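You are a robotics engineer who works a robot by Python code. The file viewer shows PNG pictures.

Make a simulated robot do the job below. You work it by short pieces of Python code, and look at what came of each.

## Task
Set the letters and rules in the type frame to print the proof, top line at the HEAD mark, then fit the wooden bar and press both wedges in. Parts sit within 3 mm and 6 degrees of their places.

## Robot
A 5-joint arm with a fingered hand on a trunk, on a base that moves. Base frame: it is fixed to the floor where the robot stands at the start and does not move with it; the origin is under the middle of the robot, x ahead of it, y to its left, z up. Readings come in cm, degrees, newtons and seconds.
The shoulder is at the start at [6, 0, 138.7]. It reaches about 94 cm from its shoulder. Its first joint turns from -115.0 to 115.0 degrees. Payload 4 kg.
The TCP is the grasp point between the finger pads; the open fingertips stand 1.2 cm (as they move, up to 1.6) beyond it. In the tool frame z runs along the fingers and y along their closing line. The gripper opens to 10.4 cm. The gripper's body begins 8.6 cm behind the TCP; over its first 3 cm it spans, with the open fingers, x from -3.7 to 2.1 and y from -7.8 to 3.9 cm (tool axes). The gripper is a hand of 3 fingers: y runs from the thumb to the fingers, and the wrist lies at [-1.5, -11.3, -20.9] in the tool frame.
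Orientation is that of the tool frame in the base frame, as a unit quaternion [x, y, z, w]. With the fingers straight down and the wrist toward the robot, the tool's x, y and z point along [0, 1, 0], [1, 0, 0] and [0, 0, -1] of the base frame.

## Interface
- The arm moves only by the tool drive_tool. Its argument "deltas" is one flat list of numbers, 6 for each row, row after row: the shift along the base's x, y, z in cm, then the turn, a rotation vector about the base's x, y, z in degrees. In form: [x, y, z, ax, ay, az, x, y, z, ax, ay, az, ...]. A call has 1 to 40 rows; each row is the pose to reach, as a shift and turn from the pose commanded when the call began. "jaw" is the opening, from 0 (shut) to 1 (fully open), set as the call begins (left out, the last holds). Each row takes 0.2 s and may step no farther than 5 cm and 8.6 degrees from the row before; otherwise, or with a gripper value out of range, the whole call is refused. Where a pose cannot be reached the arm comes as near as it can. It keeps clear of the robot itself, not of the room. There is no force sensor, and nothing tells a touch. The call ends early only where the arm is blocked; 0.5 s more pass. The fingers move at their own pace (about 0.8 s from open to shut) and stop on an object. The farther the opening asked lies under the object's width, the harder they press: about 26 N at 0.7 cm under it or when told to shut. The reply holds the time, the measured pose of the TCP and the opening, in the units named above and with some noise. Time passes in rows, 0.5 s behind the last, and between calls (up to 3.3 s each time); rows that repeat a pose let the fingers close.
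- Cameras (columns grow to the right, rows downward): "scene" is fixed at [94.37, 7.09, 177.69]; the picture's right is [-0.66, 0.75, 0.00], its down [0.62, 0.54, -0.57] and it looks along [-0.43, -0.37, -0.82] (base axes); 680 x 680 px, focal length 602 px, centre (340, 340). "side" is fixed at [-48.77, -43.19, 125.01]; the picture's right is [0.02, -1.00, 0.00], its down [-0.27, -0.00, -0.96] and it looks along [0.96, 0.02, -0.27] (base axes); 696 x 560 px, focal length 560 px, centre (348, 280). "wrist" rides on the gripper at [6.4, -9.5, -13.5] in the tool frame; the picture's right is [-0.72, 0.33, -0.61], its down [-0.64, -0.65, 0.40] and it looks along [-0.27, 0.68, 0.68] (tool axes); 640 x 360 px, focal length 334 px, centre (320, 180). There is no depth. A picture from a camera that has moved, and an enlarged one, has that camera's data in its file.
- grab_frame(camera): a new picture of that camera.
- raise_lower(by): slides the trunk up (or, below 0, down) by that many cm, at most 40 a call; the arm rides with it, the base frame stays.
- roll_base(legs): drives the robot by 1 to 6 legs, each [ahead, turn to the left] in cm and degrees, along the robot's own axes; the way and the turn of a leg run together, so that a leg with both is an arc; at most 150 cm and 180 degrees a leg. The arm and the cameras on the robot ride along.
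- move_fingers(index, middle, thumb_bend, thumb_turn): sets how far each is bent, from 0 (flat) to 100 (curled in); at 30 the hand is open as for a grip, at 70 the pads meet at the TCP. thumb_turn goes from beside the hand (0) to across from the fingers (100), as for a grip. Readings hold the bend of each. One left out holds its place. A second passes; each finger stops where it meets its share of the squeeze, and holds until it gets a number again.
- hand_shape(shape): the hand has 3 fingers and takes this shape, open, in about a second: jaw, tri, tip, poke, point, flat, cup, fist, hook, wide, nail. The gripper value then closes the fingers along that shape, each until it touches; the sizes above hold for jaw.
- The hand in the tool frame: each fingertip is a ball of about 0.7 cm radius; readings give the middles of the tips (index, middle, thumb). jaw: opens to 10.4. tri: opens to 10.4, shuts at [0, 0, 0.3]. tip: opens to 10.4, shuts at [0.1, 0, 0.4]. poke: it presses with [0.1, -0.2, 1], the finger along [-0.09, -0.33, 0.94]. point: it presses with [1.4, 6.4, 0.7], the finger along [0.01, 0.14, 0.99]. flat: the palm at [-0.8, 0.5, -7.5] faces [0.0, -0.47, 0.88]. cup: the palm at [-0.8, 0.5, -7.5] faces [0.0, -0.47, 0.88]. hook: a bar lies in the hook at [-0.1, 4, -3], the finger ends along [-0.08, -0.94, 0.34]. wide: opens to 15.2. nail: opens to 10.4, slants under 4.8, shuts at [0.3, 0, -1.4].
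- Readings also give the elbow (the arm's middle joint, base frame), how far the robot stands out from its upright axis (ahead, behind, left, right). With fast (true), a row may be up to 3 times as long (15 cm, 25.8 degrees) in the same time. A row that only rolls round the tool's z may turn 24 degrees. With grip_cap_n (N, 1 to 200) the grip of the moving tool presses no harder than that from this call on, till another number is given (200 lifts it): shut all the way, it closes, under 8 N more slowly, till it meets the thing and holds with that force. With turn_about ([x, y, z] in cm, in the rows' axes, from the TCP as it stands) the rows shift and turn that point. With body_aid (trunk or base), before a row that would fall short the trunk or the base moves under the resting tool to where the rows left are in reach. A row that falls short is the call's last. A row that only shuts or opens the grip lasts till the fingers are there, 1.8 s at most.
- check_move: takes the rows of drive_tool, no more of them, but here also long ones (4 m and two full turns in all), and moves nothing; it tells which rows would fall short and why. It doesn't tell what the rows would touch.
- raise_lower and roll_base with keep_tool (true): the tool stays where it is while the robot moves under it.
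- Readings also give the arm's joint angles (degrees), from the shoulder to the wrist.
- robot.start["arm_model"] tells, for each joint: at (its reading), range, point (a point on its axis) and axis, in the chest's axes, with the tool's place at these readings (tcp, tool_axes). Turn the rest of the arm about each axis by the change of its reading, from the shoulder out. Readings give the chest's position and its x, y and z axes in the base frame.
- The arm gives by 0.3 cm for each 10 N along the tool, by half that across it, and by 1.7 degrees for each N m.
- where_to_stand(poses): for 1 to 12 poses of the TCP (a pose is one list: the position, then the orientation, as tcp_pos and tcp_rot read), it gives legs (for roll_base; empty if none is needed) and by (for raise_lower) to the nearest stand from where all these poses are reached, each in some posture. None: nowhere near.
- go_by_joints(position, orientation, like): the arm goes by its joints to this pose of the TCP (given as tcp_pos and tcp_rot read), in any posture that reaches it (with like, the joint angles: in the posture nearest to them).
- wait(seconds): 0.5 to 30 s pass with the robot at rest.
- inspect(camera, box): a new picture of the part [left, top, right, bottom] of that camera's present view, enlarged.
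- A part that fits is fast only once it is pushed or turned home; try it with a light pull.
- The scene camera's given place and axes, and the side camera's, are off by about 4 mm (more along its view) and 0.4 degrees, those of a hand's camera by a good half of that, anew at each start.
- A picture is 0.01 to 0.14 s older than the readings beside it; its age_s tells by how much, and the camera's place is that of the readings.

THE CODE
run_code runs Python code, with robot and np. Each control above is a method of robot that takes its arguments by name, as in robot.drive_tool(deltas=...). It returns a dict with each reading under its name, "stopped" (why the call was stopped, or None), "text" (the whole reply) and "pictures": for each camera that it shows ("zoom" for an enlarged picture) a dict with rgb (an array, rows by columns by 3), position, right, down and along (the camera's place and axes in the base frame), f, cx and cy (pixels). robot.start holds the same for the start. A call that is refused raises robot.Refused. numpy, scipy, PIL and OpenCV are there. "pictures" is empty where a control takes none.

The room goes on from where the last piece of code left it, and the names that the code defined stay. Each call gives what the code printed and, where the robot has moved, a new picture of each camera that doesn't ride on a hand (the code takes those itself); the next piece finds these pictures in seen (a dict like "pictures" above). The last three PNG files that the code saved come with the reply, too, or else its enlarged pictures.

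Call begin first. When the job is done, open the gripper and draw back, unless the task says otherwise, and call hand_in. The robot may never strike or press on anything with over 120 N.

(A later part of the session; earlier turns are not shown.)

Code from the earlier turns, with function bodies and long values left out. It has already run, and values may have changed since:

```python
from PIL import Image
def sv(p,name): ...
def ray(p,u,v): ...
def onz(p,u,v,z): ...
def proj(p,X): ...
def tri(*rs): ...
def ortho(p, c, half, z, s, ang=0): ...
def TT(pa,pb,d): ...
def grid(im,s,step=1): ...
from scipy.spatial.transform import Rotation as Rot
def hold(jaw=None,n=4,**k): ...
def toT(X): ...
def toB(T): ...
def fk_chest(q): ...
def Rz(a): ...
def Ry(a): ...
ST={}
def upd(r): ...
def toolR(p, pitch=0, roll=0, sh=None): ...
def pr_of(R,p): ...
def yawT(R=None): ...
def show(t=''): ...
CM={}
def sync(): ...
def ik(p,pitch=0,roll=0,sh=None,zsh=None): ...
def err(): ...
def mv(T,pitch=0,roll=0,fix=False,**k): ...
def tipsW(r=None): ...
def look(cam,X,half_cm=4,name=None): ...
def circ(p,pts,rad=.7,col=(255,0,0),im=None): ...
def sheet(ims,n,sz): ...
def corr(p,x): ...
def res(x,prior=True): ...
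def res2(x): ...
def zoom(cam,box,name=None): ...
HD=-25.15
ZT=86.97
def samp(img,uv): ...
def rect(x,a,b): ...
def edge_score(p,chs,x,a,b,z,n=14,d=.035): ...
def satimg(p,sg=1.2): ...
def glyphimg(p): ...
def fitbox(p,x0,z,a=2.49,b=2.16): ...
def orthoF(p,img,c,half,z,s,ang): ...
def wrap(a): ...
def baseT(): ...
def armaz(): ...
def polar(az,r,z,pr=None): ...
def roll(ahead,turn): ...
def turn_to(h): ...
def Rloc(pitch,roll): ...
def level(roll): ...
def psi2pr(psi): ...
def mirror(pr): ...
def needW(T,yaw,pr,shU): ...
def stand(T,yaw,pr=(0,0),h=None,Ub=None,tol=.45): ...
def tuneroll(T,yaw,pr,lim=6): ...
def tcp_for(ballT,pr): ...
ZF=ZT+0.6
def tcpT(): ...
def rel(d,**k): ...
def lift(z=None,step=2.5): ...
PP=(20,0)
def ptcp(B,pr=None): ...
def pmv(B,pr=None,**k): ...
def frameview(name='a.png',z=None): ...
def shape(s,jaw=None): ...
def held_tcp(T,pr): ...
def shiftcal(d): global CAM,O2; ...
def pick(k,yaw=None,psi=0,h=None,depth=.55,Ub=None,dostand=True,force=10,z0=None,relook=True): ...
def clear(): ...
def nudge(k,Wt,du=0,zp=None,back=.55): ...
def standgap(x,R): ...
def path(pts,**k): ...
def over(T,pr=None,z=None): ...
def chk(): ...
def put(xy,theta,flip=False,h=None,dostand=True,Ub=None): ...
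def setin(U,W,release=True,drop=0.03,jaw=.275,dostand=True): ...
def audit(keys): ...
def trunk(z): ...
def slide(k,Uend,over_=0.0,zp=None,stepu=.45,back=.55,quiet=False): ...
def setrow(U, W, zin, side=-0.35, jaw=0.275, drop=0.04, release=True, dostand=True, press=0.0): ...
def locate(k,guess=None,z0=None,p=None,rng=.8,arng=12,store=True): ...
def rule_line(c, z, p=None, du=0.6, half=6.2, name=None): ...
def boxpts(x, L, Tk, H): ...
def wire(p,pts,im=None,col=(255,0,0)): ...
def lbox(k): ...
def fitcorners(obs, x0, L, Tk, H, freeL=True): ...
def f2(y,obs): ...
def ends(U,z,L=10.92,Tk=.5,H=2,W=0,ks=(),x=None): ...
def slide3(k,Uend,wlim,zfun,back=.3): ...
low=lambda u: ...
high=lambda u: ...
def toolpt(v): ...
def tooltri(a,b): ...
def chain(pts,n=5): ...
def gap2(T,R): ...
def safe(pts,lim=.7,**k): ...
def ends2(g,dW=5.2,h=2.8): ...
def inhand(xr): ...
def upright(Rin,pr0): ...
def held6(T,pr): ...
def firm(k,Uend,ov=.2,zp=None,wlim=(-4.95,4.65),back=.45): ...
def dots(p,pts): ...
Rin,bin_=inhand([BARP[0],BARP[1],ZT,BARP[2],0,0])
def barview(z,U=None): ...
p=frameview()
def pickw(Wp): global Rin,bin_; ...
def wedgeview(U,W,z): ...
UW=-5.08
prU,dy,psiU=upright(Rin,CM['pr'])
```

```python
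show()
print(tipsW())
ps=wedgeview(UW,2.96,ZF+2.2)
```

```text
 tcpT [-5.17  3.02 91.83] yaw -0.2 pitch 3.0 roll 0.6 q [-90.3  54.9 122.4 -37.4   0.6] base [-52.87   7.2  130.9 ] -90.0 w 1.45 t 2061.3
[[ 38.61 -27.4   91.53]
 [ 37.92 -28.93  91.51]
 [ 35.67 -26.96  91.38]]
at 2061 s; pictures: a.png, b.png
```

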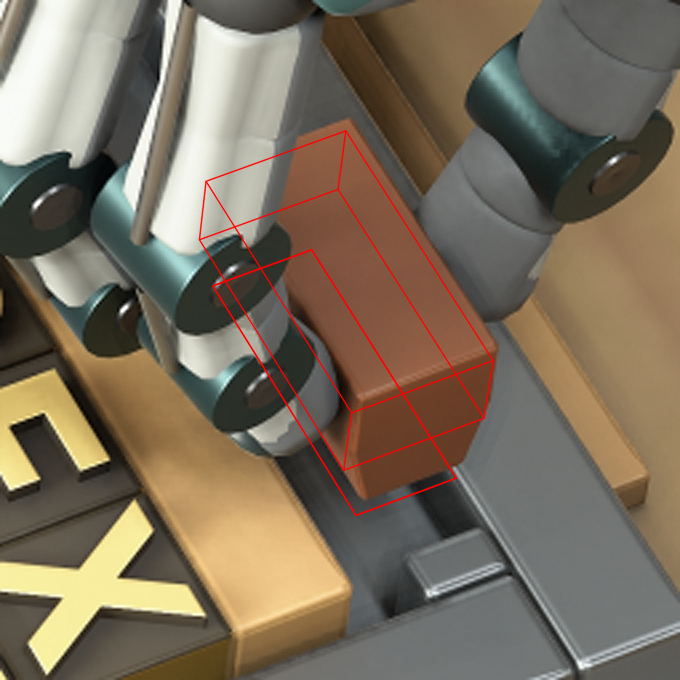

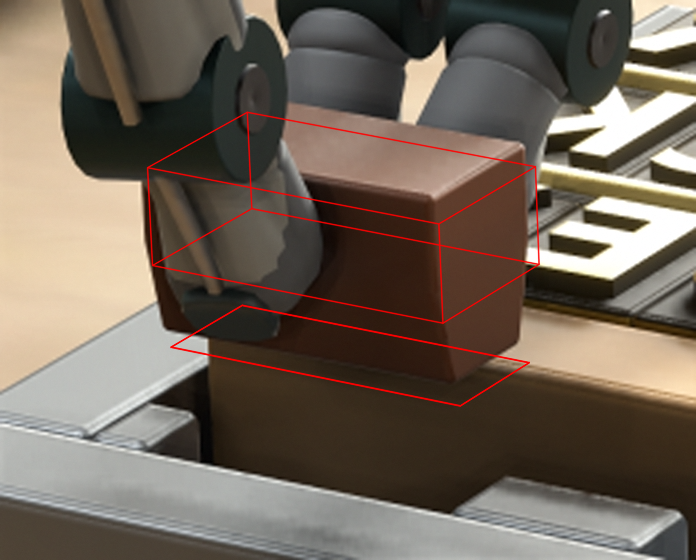

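```python
print(boxpts([UW,2.96,ZF+2.2,0,0,0],3.58,1.78,2.08).round(2))
```

```text
[[-5.97  1.17 89.77]
 [-5.97  1.17 91.85]
 [-5.97  4.75 89.77]
 [-5.97  4.75 91.85]
 [-4.19  1.17 89.77]
 [-4.19  1.17 91.85]
 [-4.19  4.75 89.77]
 [-4.19  4.75 91.85]]
at 2061 s; pictures: none, as the robot has not moved
```

```python
obs=[(ps[0],(1,1,1),(357,401)),(ps[0],(-1,1,1),(498,350)),(ps[0],(-1,-1,1),(350,119)),(ps[1],(-1,-1,1),(433,197)),(ps[1],(1,-1,1),(526,144))]
x,e=fitcorners(obs,[UW,2.96,ZF+2.4,0,0,0],3.58,1.78,2.08,freeL=False); print(x.round(2),e)
x,e=fitcorners(obs,[UW,2.96,ZF+2.4,0,0,0],3.58,1.78,2.08,freeL=True); print(x.round(2),e)
def wv2(x,L=3.58):
    R=Rot.from_euler('zxy',x[3:6],degrees=True).as_matrix()
    top=np.r_[x[:3]+R@[0,0,1.0],x[3:6]]
    for n,p in zip('ab',ps): Image.fromarray(wire(p,boxpts(x[:6],L,1.28,.001),wire(p,boxpts(top,L,1.78,1.08)))).save(n+'.png')
wv2(x,x[6])
```

```text
[-5.11  3.04 90.05 -0.01  0.37  0.83  3.58] 0.029720638019159005
[-5.13  2.96 90.    0.5  -1.06  0.68  3.52] 0.01919594829507901
at 2061 s; pictures: a.png, b.png
```

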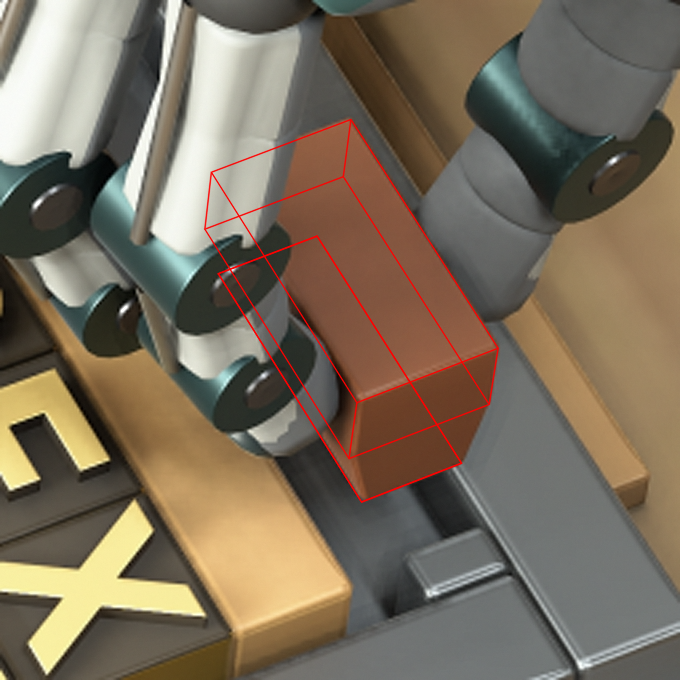

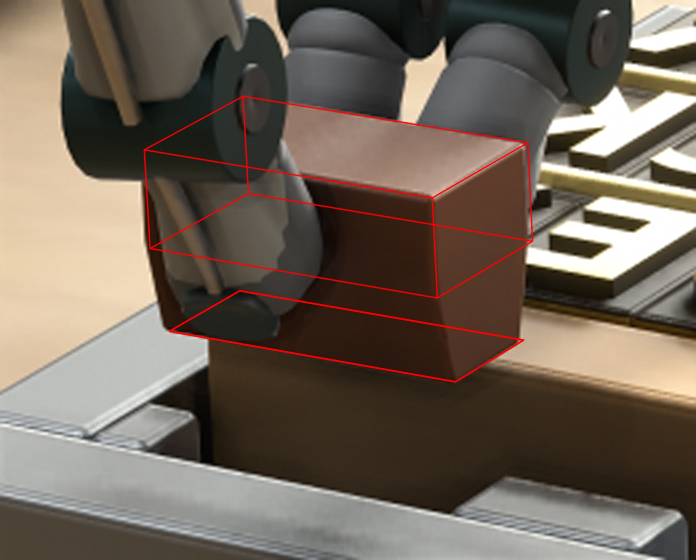

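```python
rel([0.04,-0.03,-1.05],step=.3,tail=1); show(); print(tipsW())
ps=wedgeview(UW,2.96,88.98)
```

```text
tcpT [-5.01  3.01 90.69] yaw -0.2 pitch 3.1 roll 0.7 q [-90.3  56.9 121.2 -38.1   0.6] base [-52.86   7.19 130.9 ] -90.0 w 1.39 t 2062.4
[[ 38.75 -27.49  90.3 ]
 [ 37.93 -29.    90.49]
 [ 35.89 -27.02  90.29]]
at 2062 s; pictures: scene, side, a.png, b.png
```

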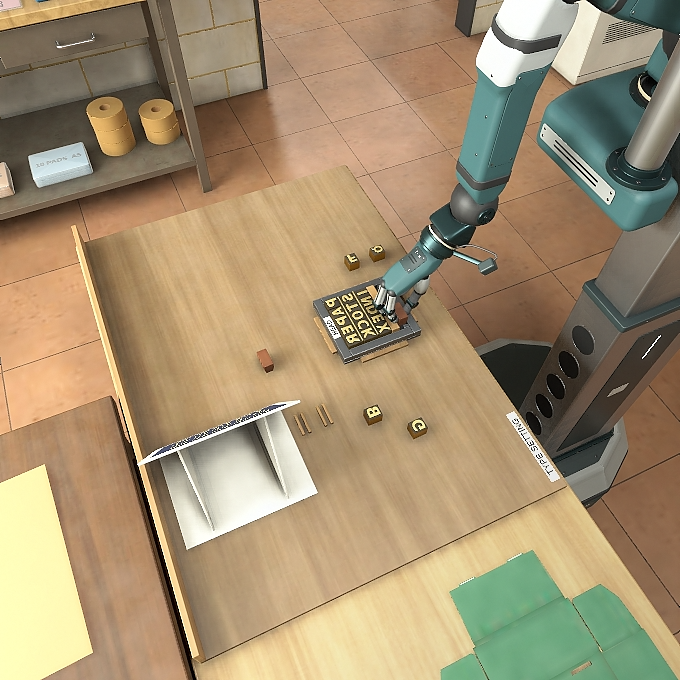

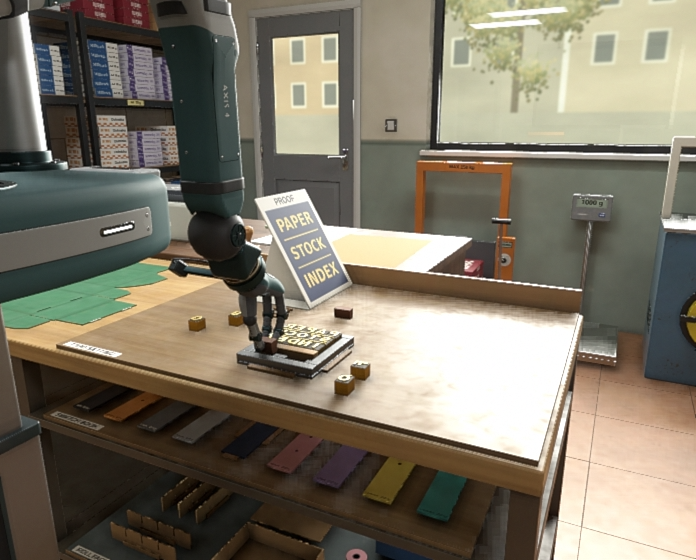

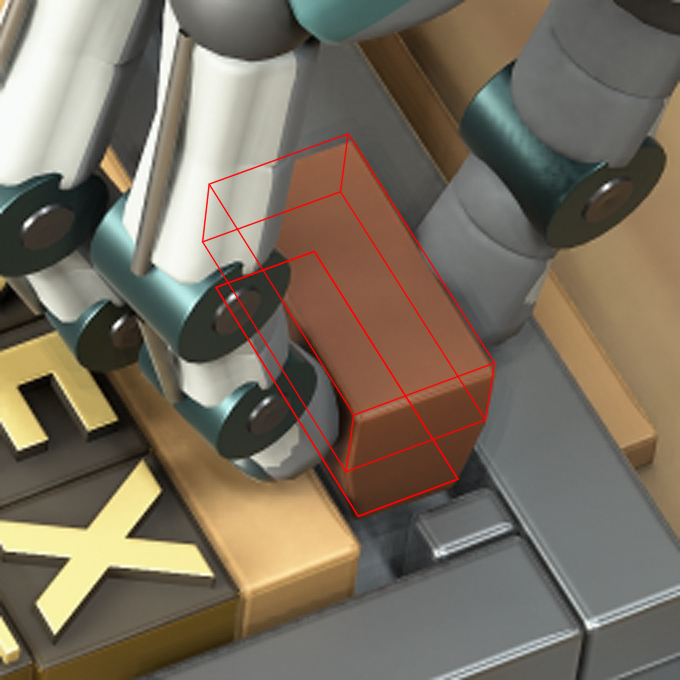

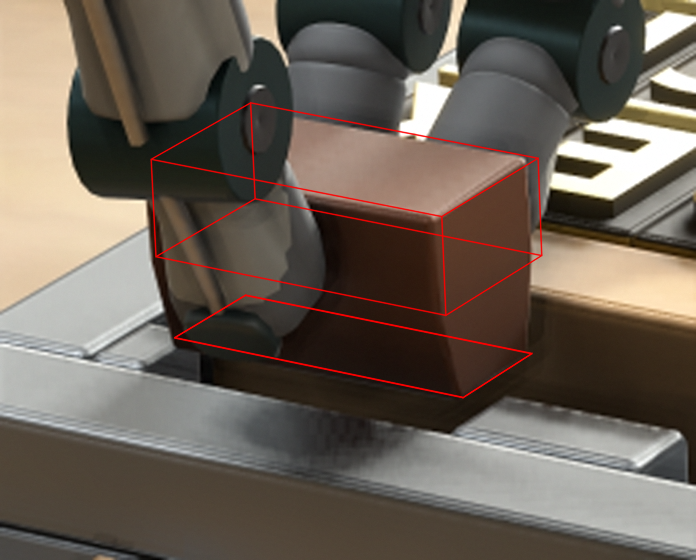

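```python
rel([0.0,-0.06,-0.25],step=.15,tail=1); show(); print(tipsW())
ps=wedgeview(UW,2.96,88.7)
```

```text
tcpT [-4.96  3.05 90.57] yaw -0.2 pitch 3.1 roll 0.7 q [-90.3  57.2 121.  -38.3   0.6] base [-52.88   7.19 130.9 ] -90.0 w 1.39 t 2063.1
[[ 38.81 -27.47  90.18]
 [ 37.99 -28.98  90.37]
 [ 35.95 -27.    90.17]]
at 2063 s; pictures: scene, side, a.png, b.png
```

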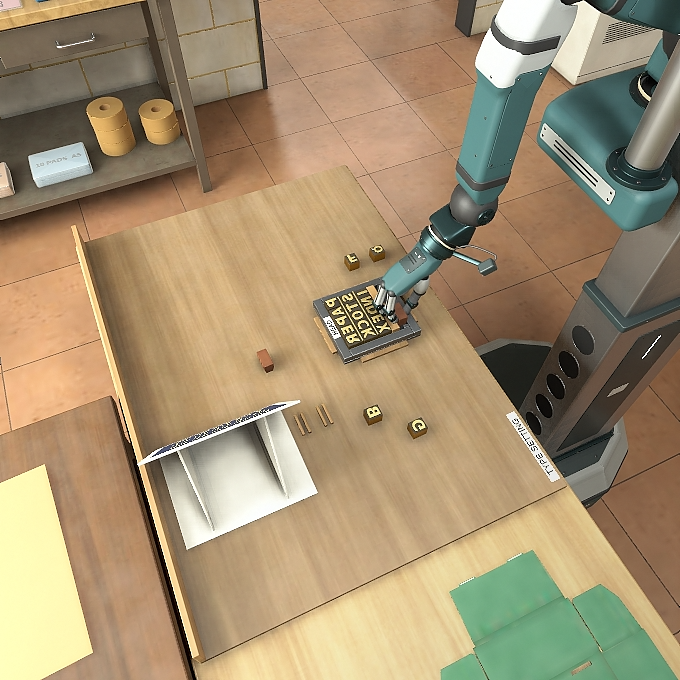

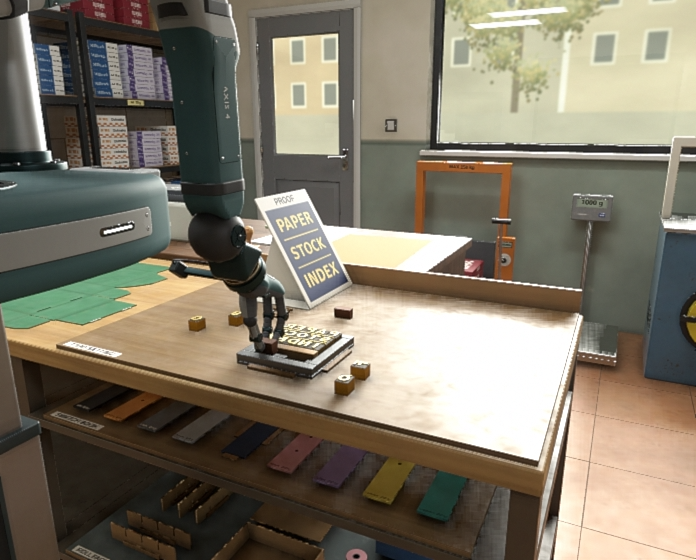

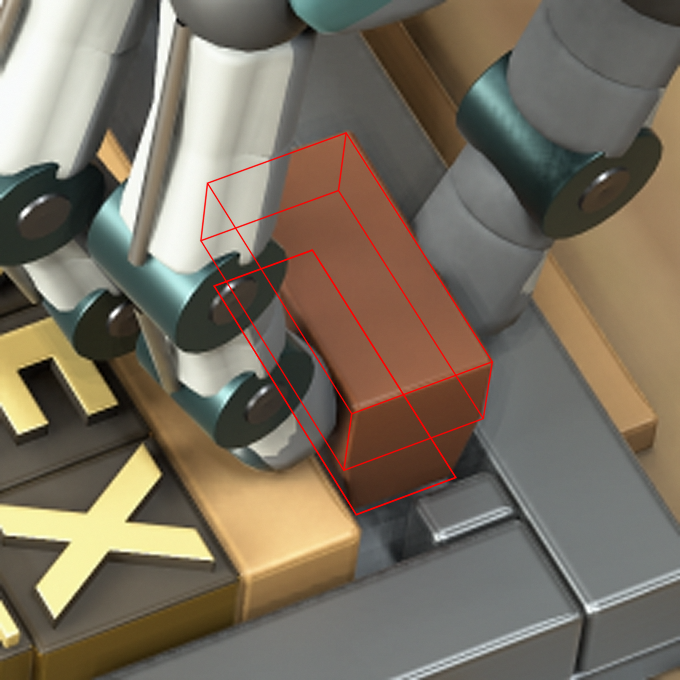

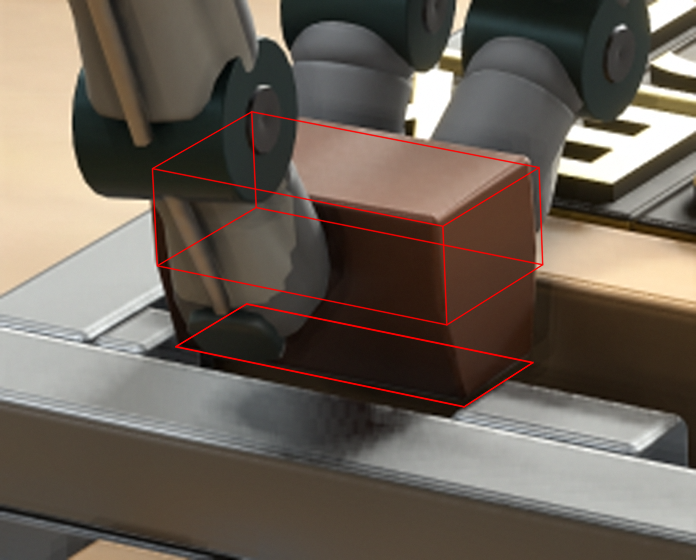

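```python
upd(hold(.225,5)); show()
ps=wedgeview(UW,2.96,ZF+.3)
Image.open('a.png').save('c.png')
rel([0,0,1.6],step=.3); rel([0,0,3],step=1,tail=1); show()
ps=wedgeview(UW,2.96,ZF+.3)
```

```text
tcpT [-4.98  3.07 90.56] yaw -0.2 pitch 3.0 roll 0.5 q [-90.3  57.2 121.  -38.3   0.6] base [-52.87   7.2  130.9 ] -90.0 w 2.37 t 2064.9
 tcpT [-5.15  3.06 95.16] yaw -0.2 pitch 3.0 roll 0.5 q [-90.2  49.1 125.1 -34.3   0.5] base [-52.86   7.19 130.9 ] -90.0 w 2.38 t 2067.6
at 2068 s; pictures: scene, side, c.png, a.png, b.png
```

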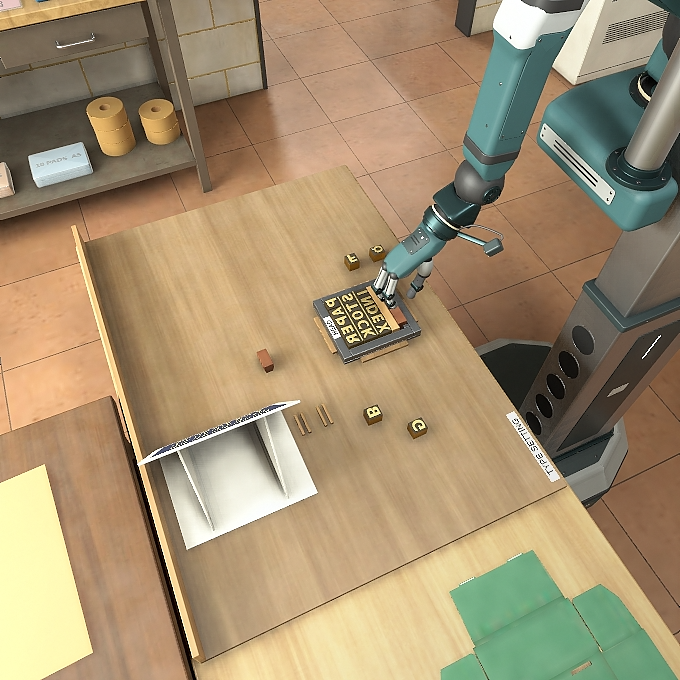

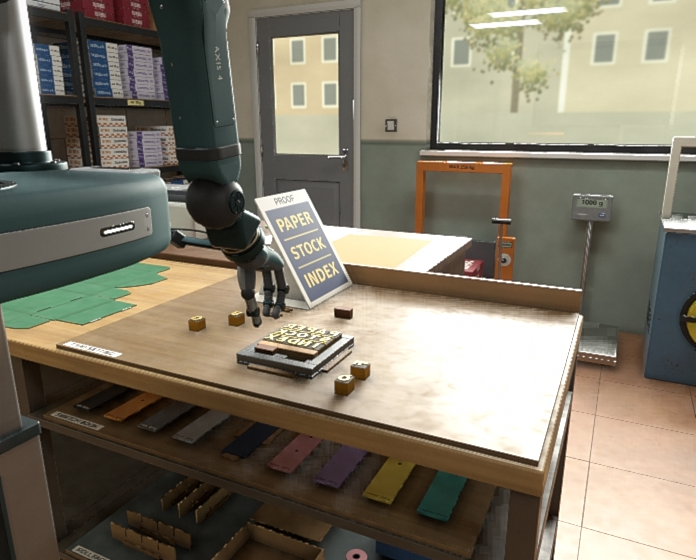

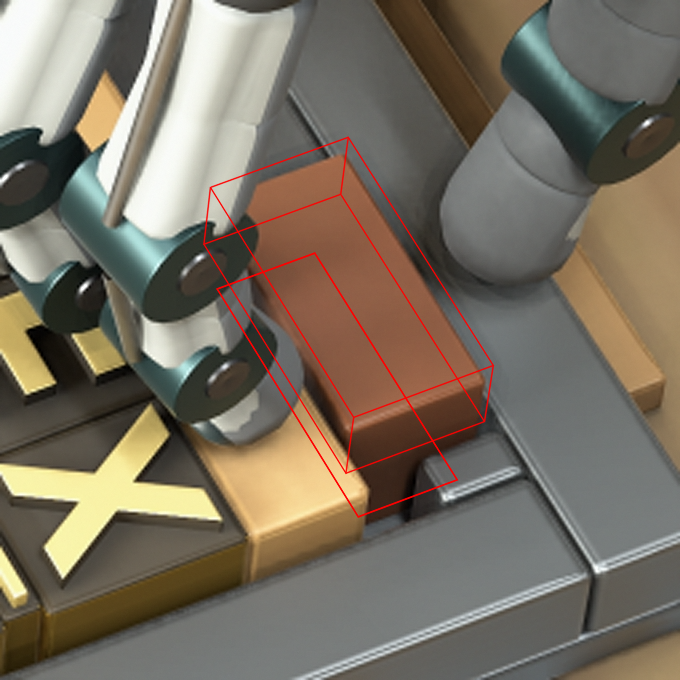

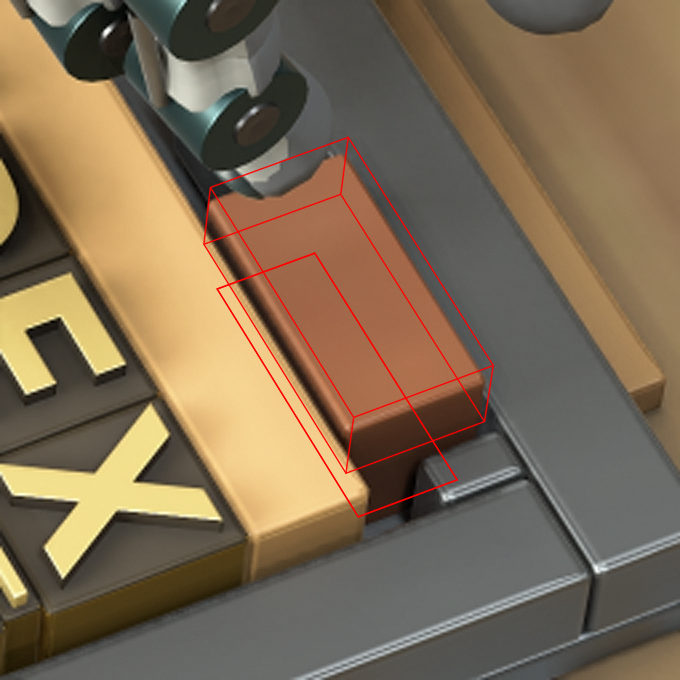

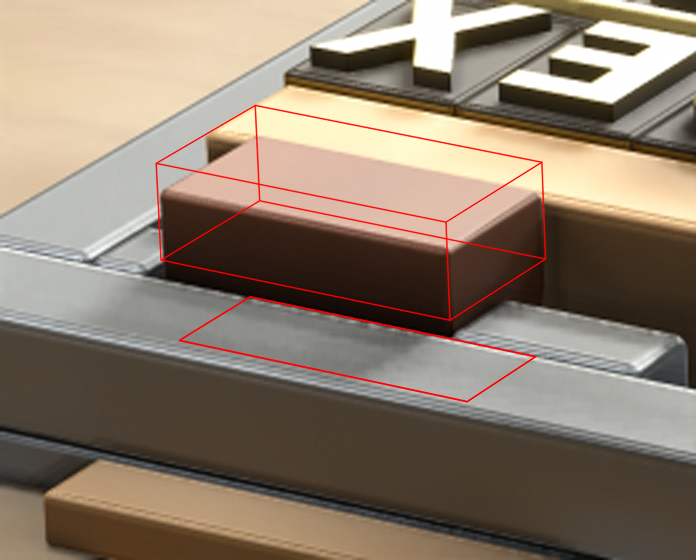

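```python
lift(); clear(); show()
ps=wedgeview(UW,2.96,ZF)
p=look('scene',toB([-5.1,-3,88.2]),3.2); Image.fromarray(p['rgb']).save('c.png')
```

```text
tcpT [ -5.77 -20.64  97.09] yaw -26.8 pitch -0.1 roll 0.3 q [-63.4  47.4 117.1 -21.4   0.2] base [-52.89   7.2  130.9 ] -90.0 w 2.38 t 2070.5
at 2070 s; pictures: scene, side, a.png, b.png, c.png
```

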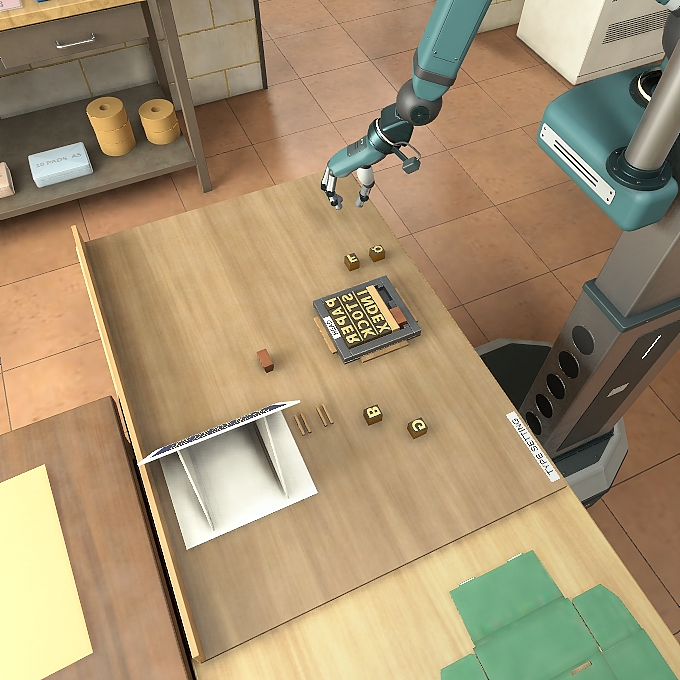

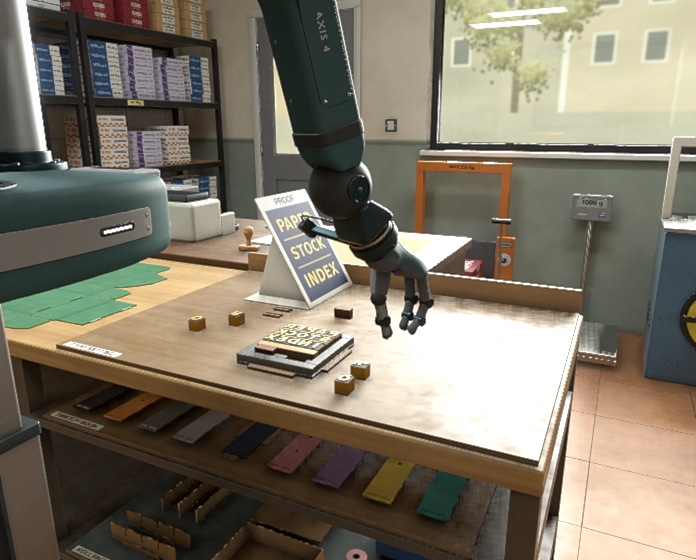

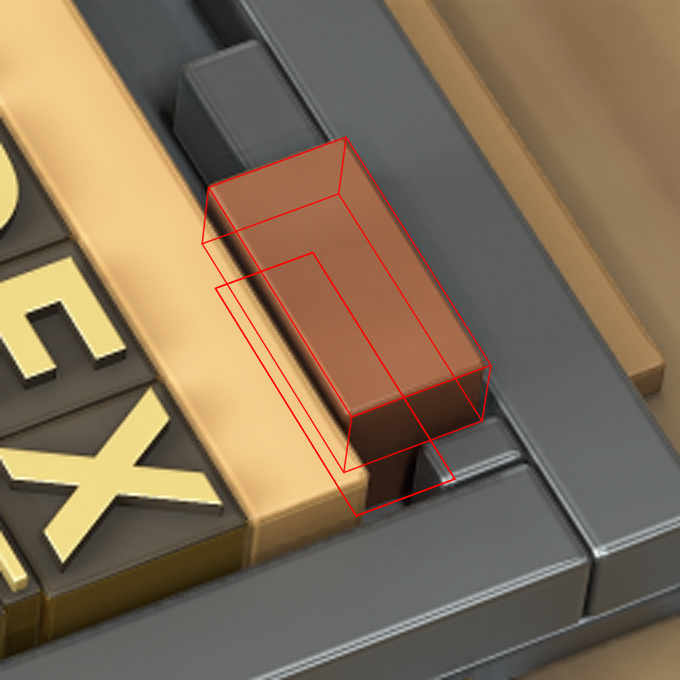

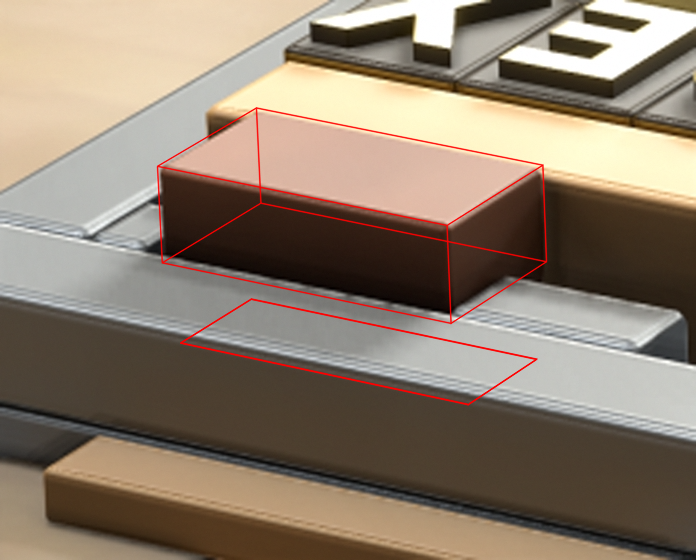

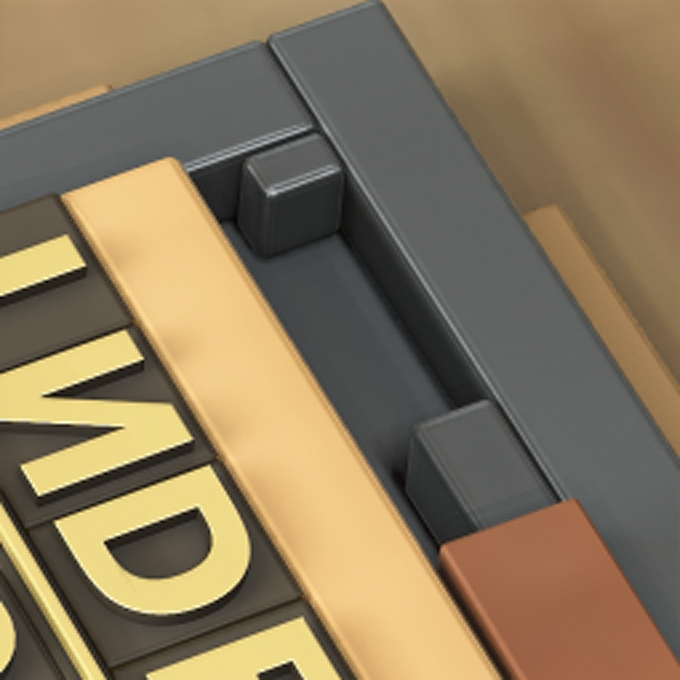

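```python
Wp=np.array([20.39,1.36,2.3])
ps=[look('scene',toB([Wp[0],Wp[1],ZT+.8]),2.8),look('side',toB([Wp[0],Wp[1],ZT+.8]),3)]
wv2(np.array([Wp[0],Wp[1],ZT,Wp[2],0,0]))
```

```text
at 2070 s; pictures: a.png, b.png
```

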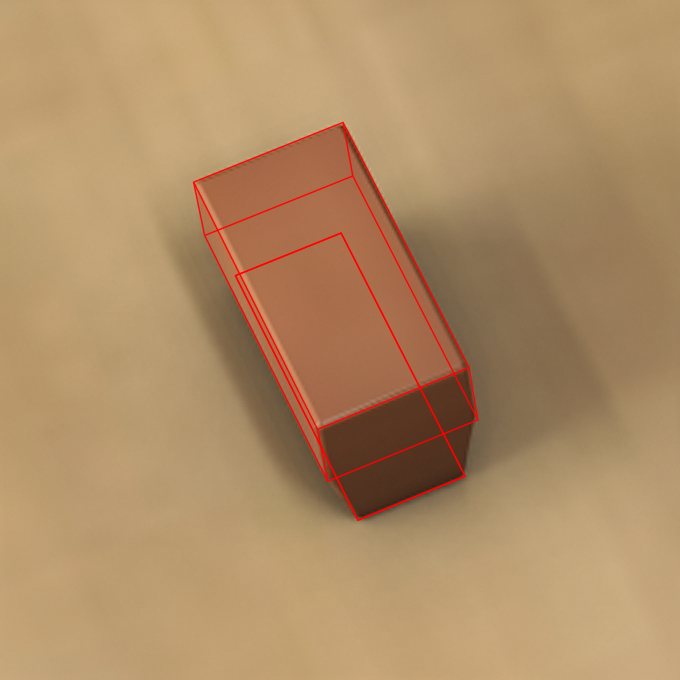

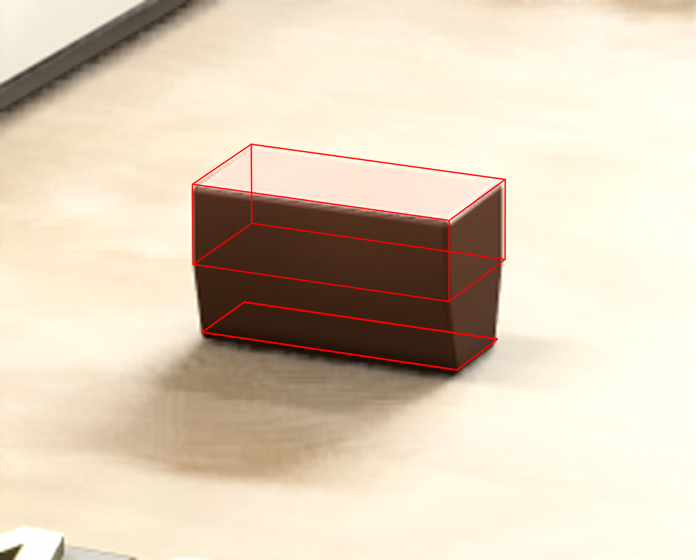

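```python
pickw(Wp); show()
c=tcpT()
xr=toT(CM['p']+CM['R']@bin_)
print(xr)
ps=[look('scene',toB(xr+[0,0,.8]),2.8),look('side',toB(xr+[0,0,.8]),3)]
wv2(np.array([*xr,Wp[2],0,0]))
```

```text
stand [-52.97   3.05 -89.96] yaw there 2.2 want 2.3 r 73.5
 tcpT [20.36  1.41 89.22] yaw 2.2 pitch 2.6 roll 0.0 q [-92.2  80.6  56.4   3.3   0. ] base [-52.9    3.03 131.01] -90.0 w 1.45 t 2083.1
[[0.81, 1.51, 0.4], [-0.77, 1.47, 0.2], [0.07, -1.33, 0.32]]
[[0.81, 1.51, 0.4], [-0.77, 1.47, 0.2], [0.07, -1.33, 0.32]] 1.45
 tcpT [20.49  1.5  97.19] yaw 2.2 pitch 2.6 roll 0.1 q [-92.3  69.2  64.9   6.1   0. ] base [-52.89   3.02 131.01] -90.0 w 1.45 t 2086.3
[20.39  1.36 94.99]
at 2086 s; pictures: scene, side, a.png, b.png
```

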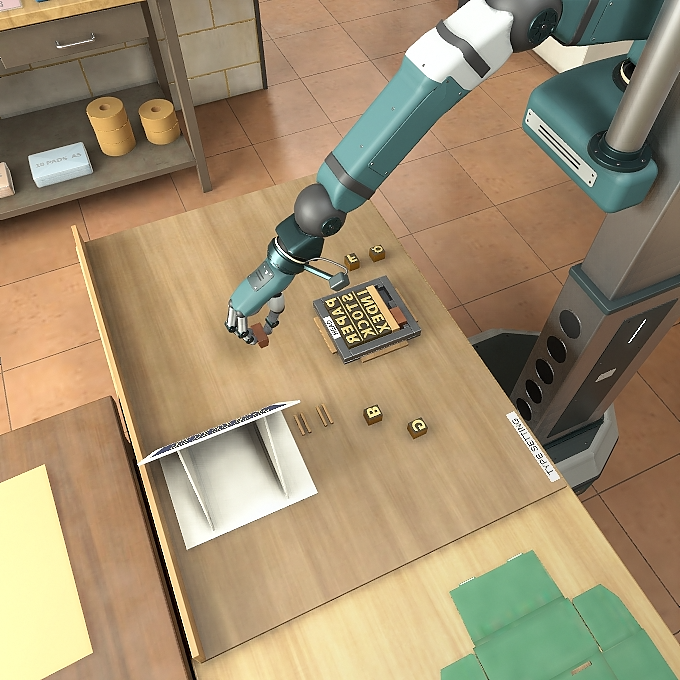

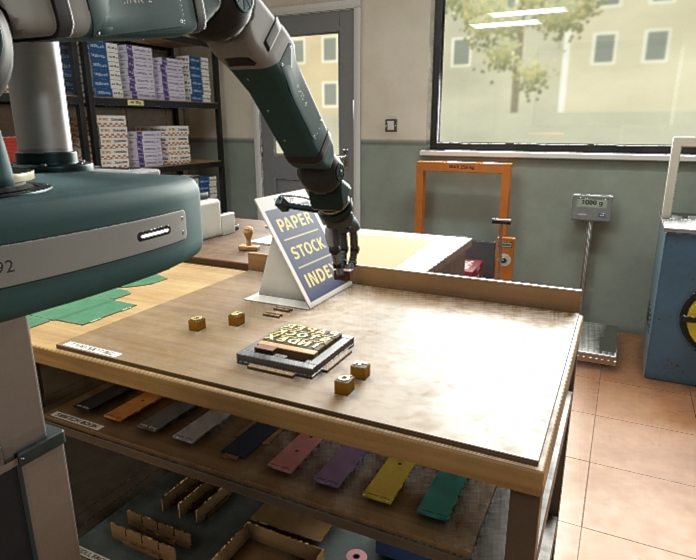

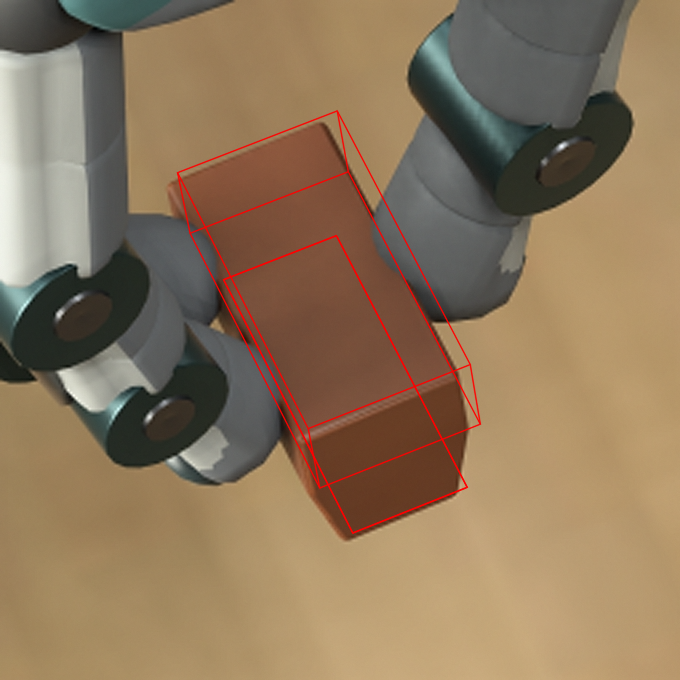

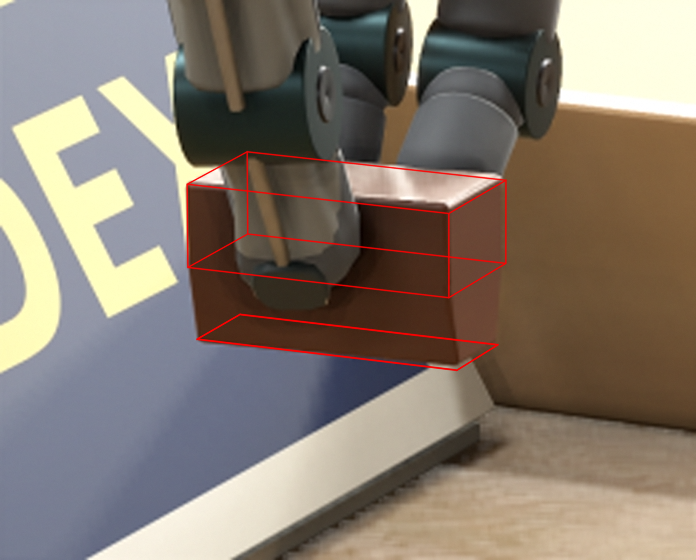

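```python
prU,dy,psiU=upright(Rin,CM['pr']); print(prU,dy,psiU)
stand([UW,-3.03],-dy,prU,h=-90); over(held6([UW,-3.03,ZF+2.2],prU),prU)
mv(held6([UW,-3.03,ZF+2.3],prU),*prU,fix=True); show(); print(tipsW())
ps=wedgeview(UW,-3.03,ZF+2.3)
```

```text
(np.float64(3.000080724298828), np.float64(-0.13873264389285367)) -0.03624602237781005 0.0747070529788591
stand [-52.92   1.67 -89.96] yaw there -0.1 want 0.0 r 47.9
 tcpT [-5.06 -2.94 91.82] yaw -0.1 pitch 3.0 roll 0.2 q [-90.   55.  122.3 -37.4   0.1] base [-52.93   1.62 130.92] -90.0 w 1.31 t 2091.7
[[ 36.17 -32.85  91.53]
 [ 35.49 -34.46  91.62]
 [ 33.41 -32.42  91.43]]
at 2092 s; pictures: scene, side, a.png, b.png
```

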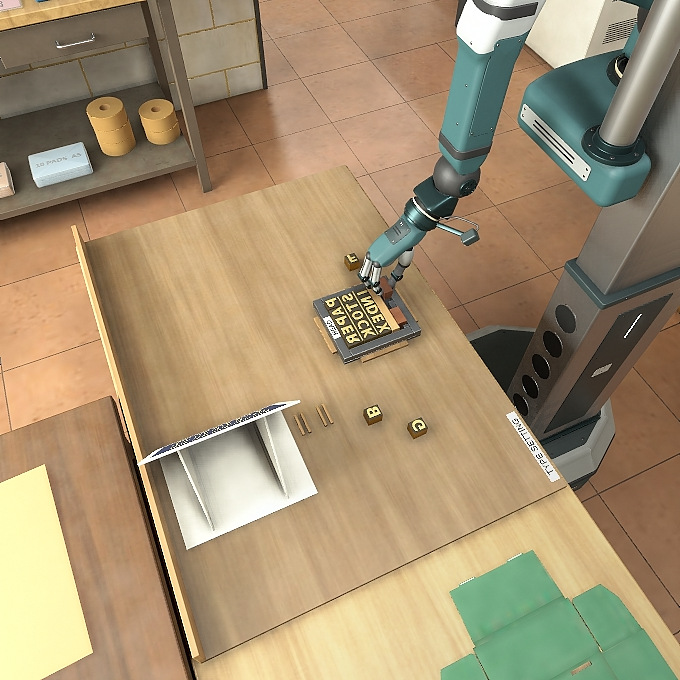

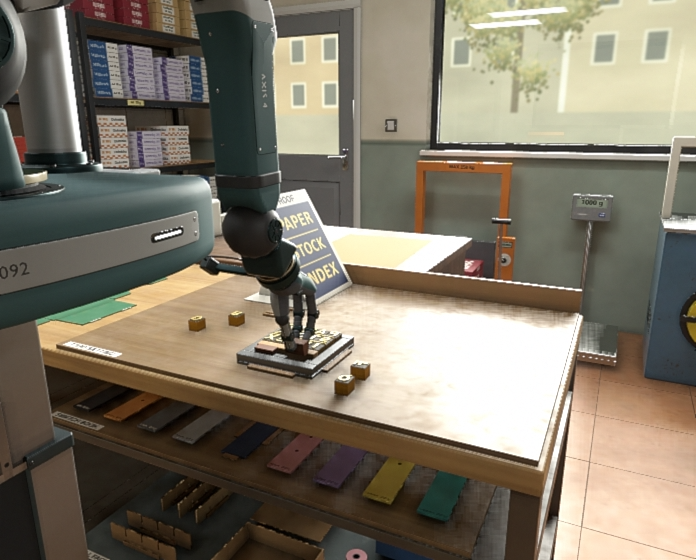

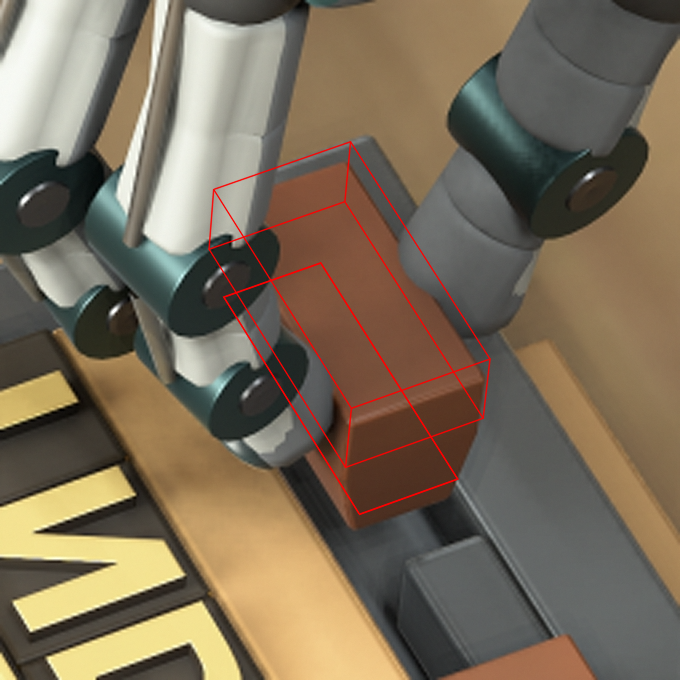

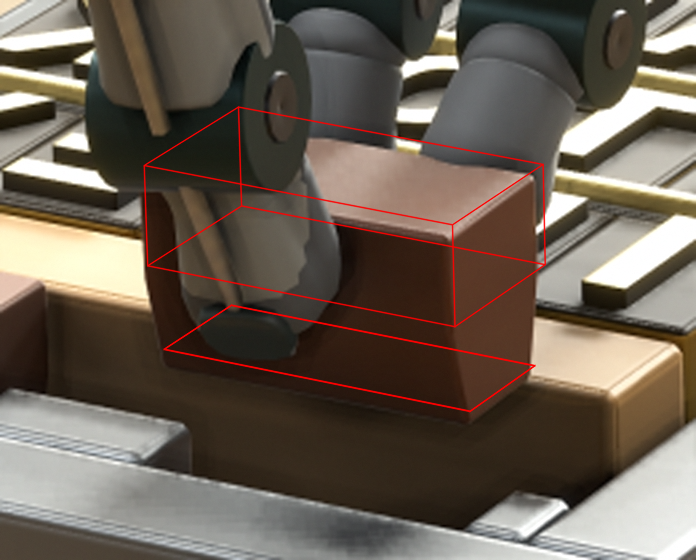

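```python
obs=[(ps[0],(1,1,1),(348,425)),(ps[0],(-1,1,1),(484,378)),(ps[0],(-1,-1,1),(340,162)),(ps[1],(-1,-1,1),(449,239)),(ps[1],(1,-1,1),(536,176))]
x,e=fitcorners(obs,[UW,-3.03,ZF+2.2,0,0,0],3.58,1.78,2.08,freeL=False); print(x.round(2),e)
x,e=fitcorners(obs,[UW,-3.03,ZF+2.2,0,0,0],3.58,1.78,2.08,freeL=True); print(x.round(2),e)
wv2(x,x[6])
```

```text
[-4.93 -2.87 89.7   0.6   1.07 -0.82  3.58] 0.033339138967450145
[-4.94 -2.98 89.64  1.35 -0.91 -1.08  3.49] 0.03322037140429472
at 2092 s; pictures: a.png, b.png
```

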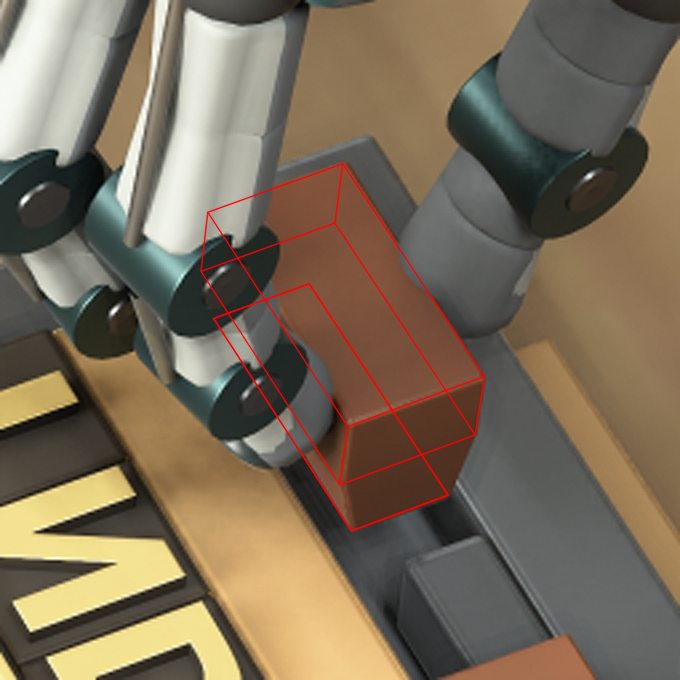

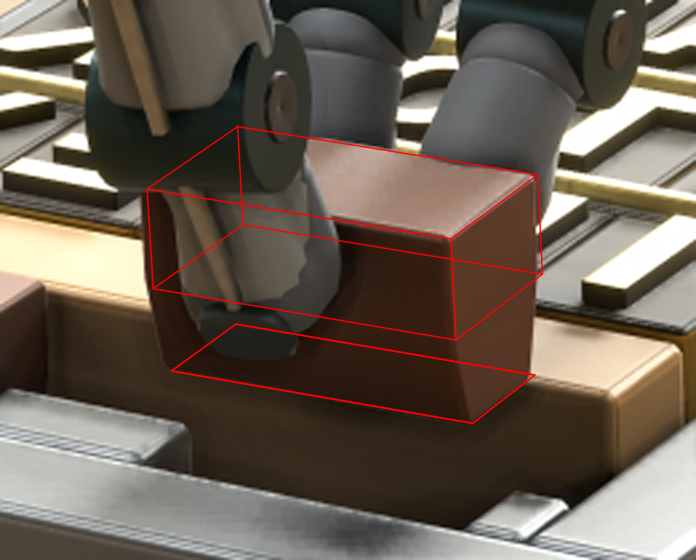

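```python
rel([-0.19,-0.14,-0.7],step=.3,tail=1); show(); print(tipsW())
ps=wedgeview(UW,-3.03,88.98)
```

```text
tcpT [-5.34 -3.18 91.09] yaw -0.1 pitch 3.0 roll -0.0 q [-89.8  56.2 122.  -38.2   0. ] base [-52.93   1.62 130.92] -90.0 w 1.31 t 2092.8
[[ 35.82 -32.95  90.8 ]
 [ 35.14 -34.56  90.89]
 [ 33.06 -32.52  90.7 ]]
at 2093 s; pictures: scene, side, a.png, b.png
```

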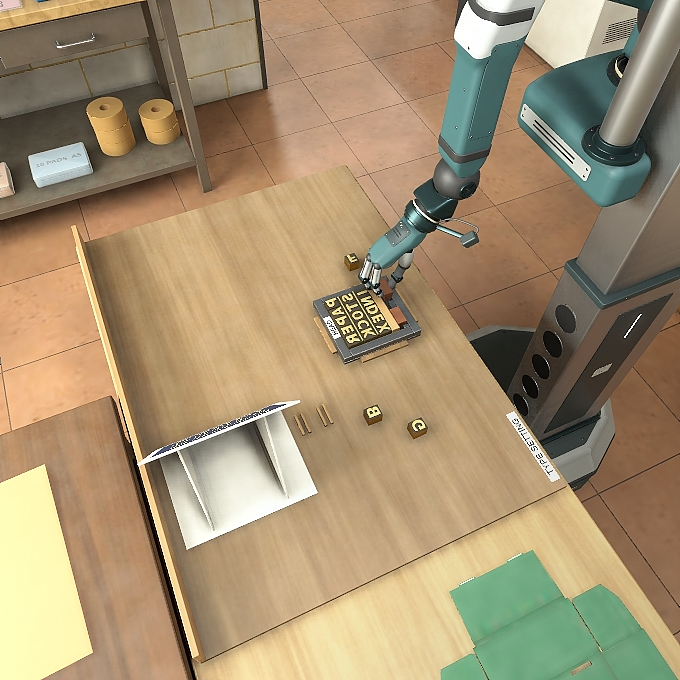

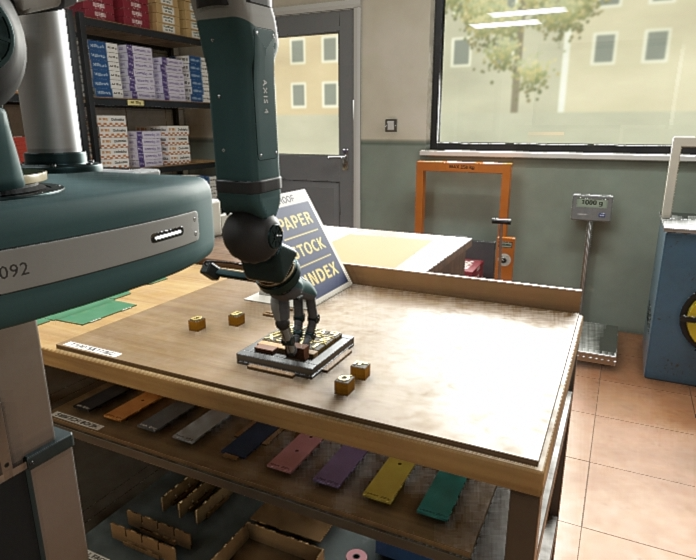

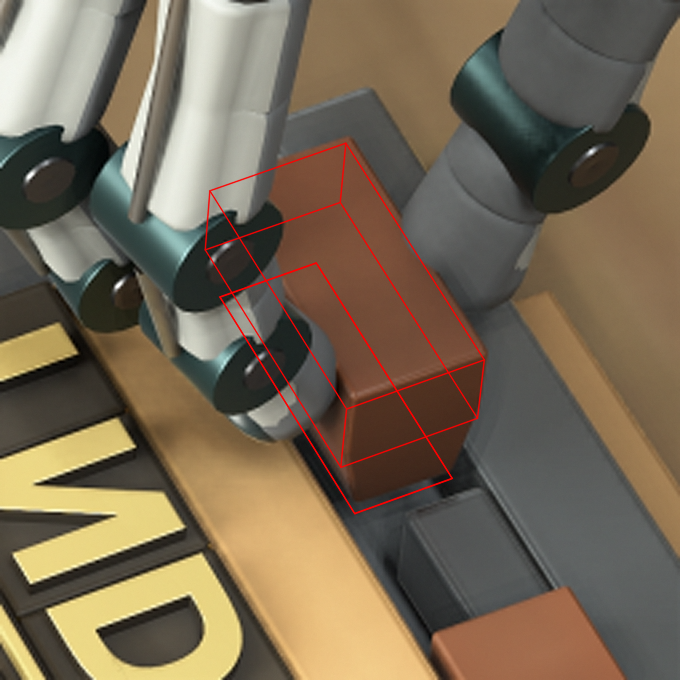

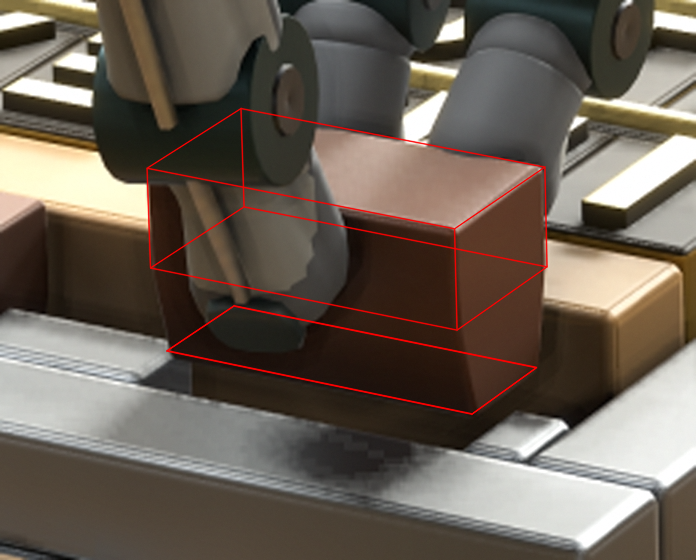

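```python
rel([0.03,0.04,-0.5],step=.2,tail=1); show(); print(tipsW())
ps=wedgeview(UW,-3.03,88.5)
```

```text
tcpT [-5.25 -3.11 90.54] yaw -0.1 pitch 3.0 roll -0.0 q [-89.8  57.1 121.3 -38.4   0. ] base [-52.92   1.62 130.92] -90.0 w 1.37 t 2093.8
[[ 35.93 -32.93  90.25]
 [ 35.27 -34.61  90.31]
 [ 33.17 -32.5   90.15]]
at 2094 s; pictures: scene, side, a.png, b.png
```

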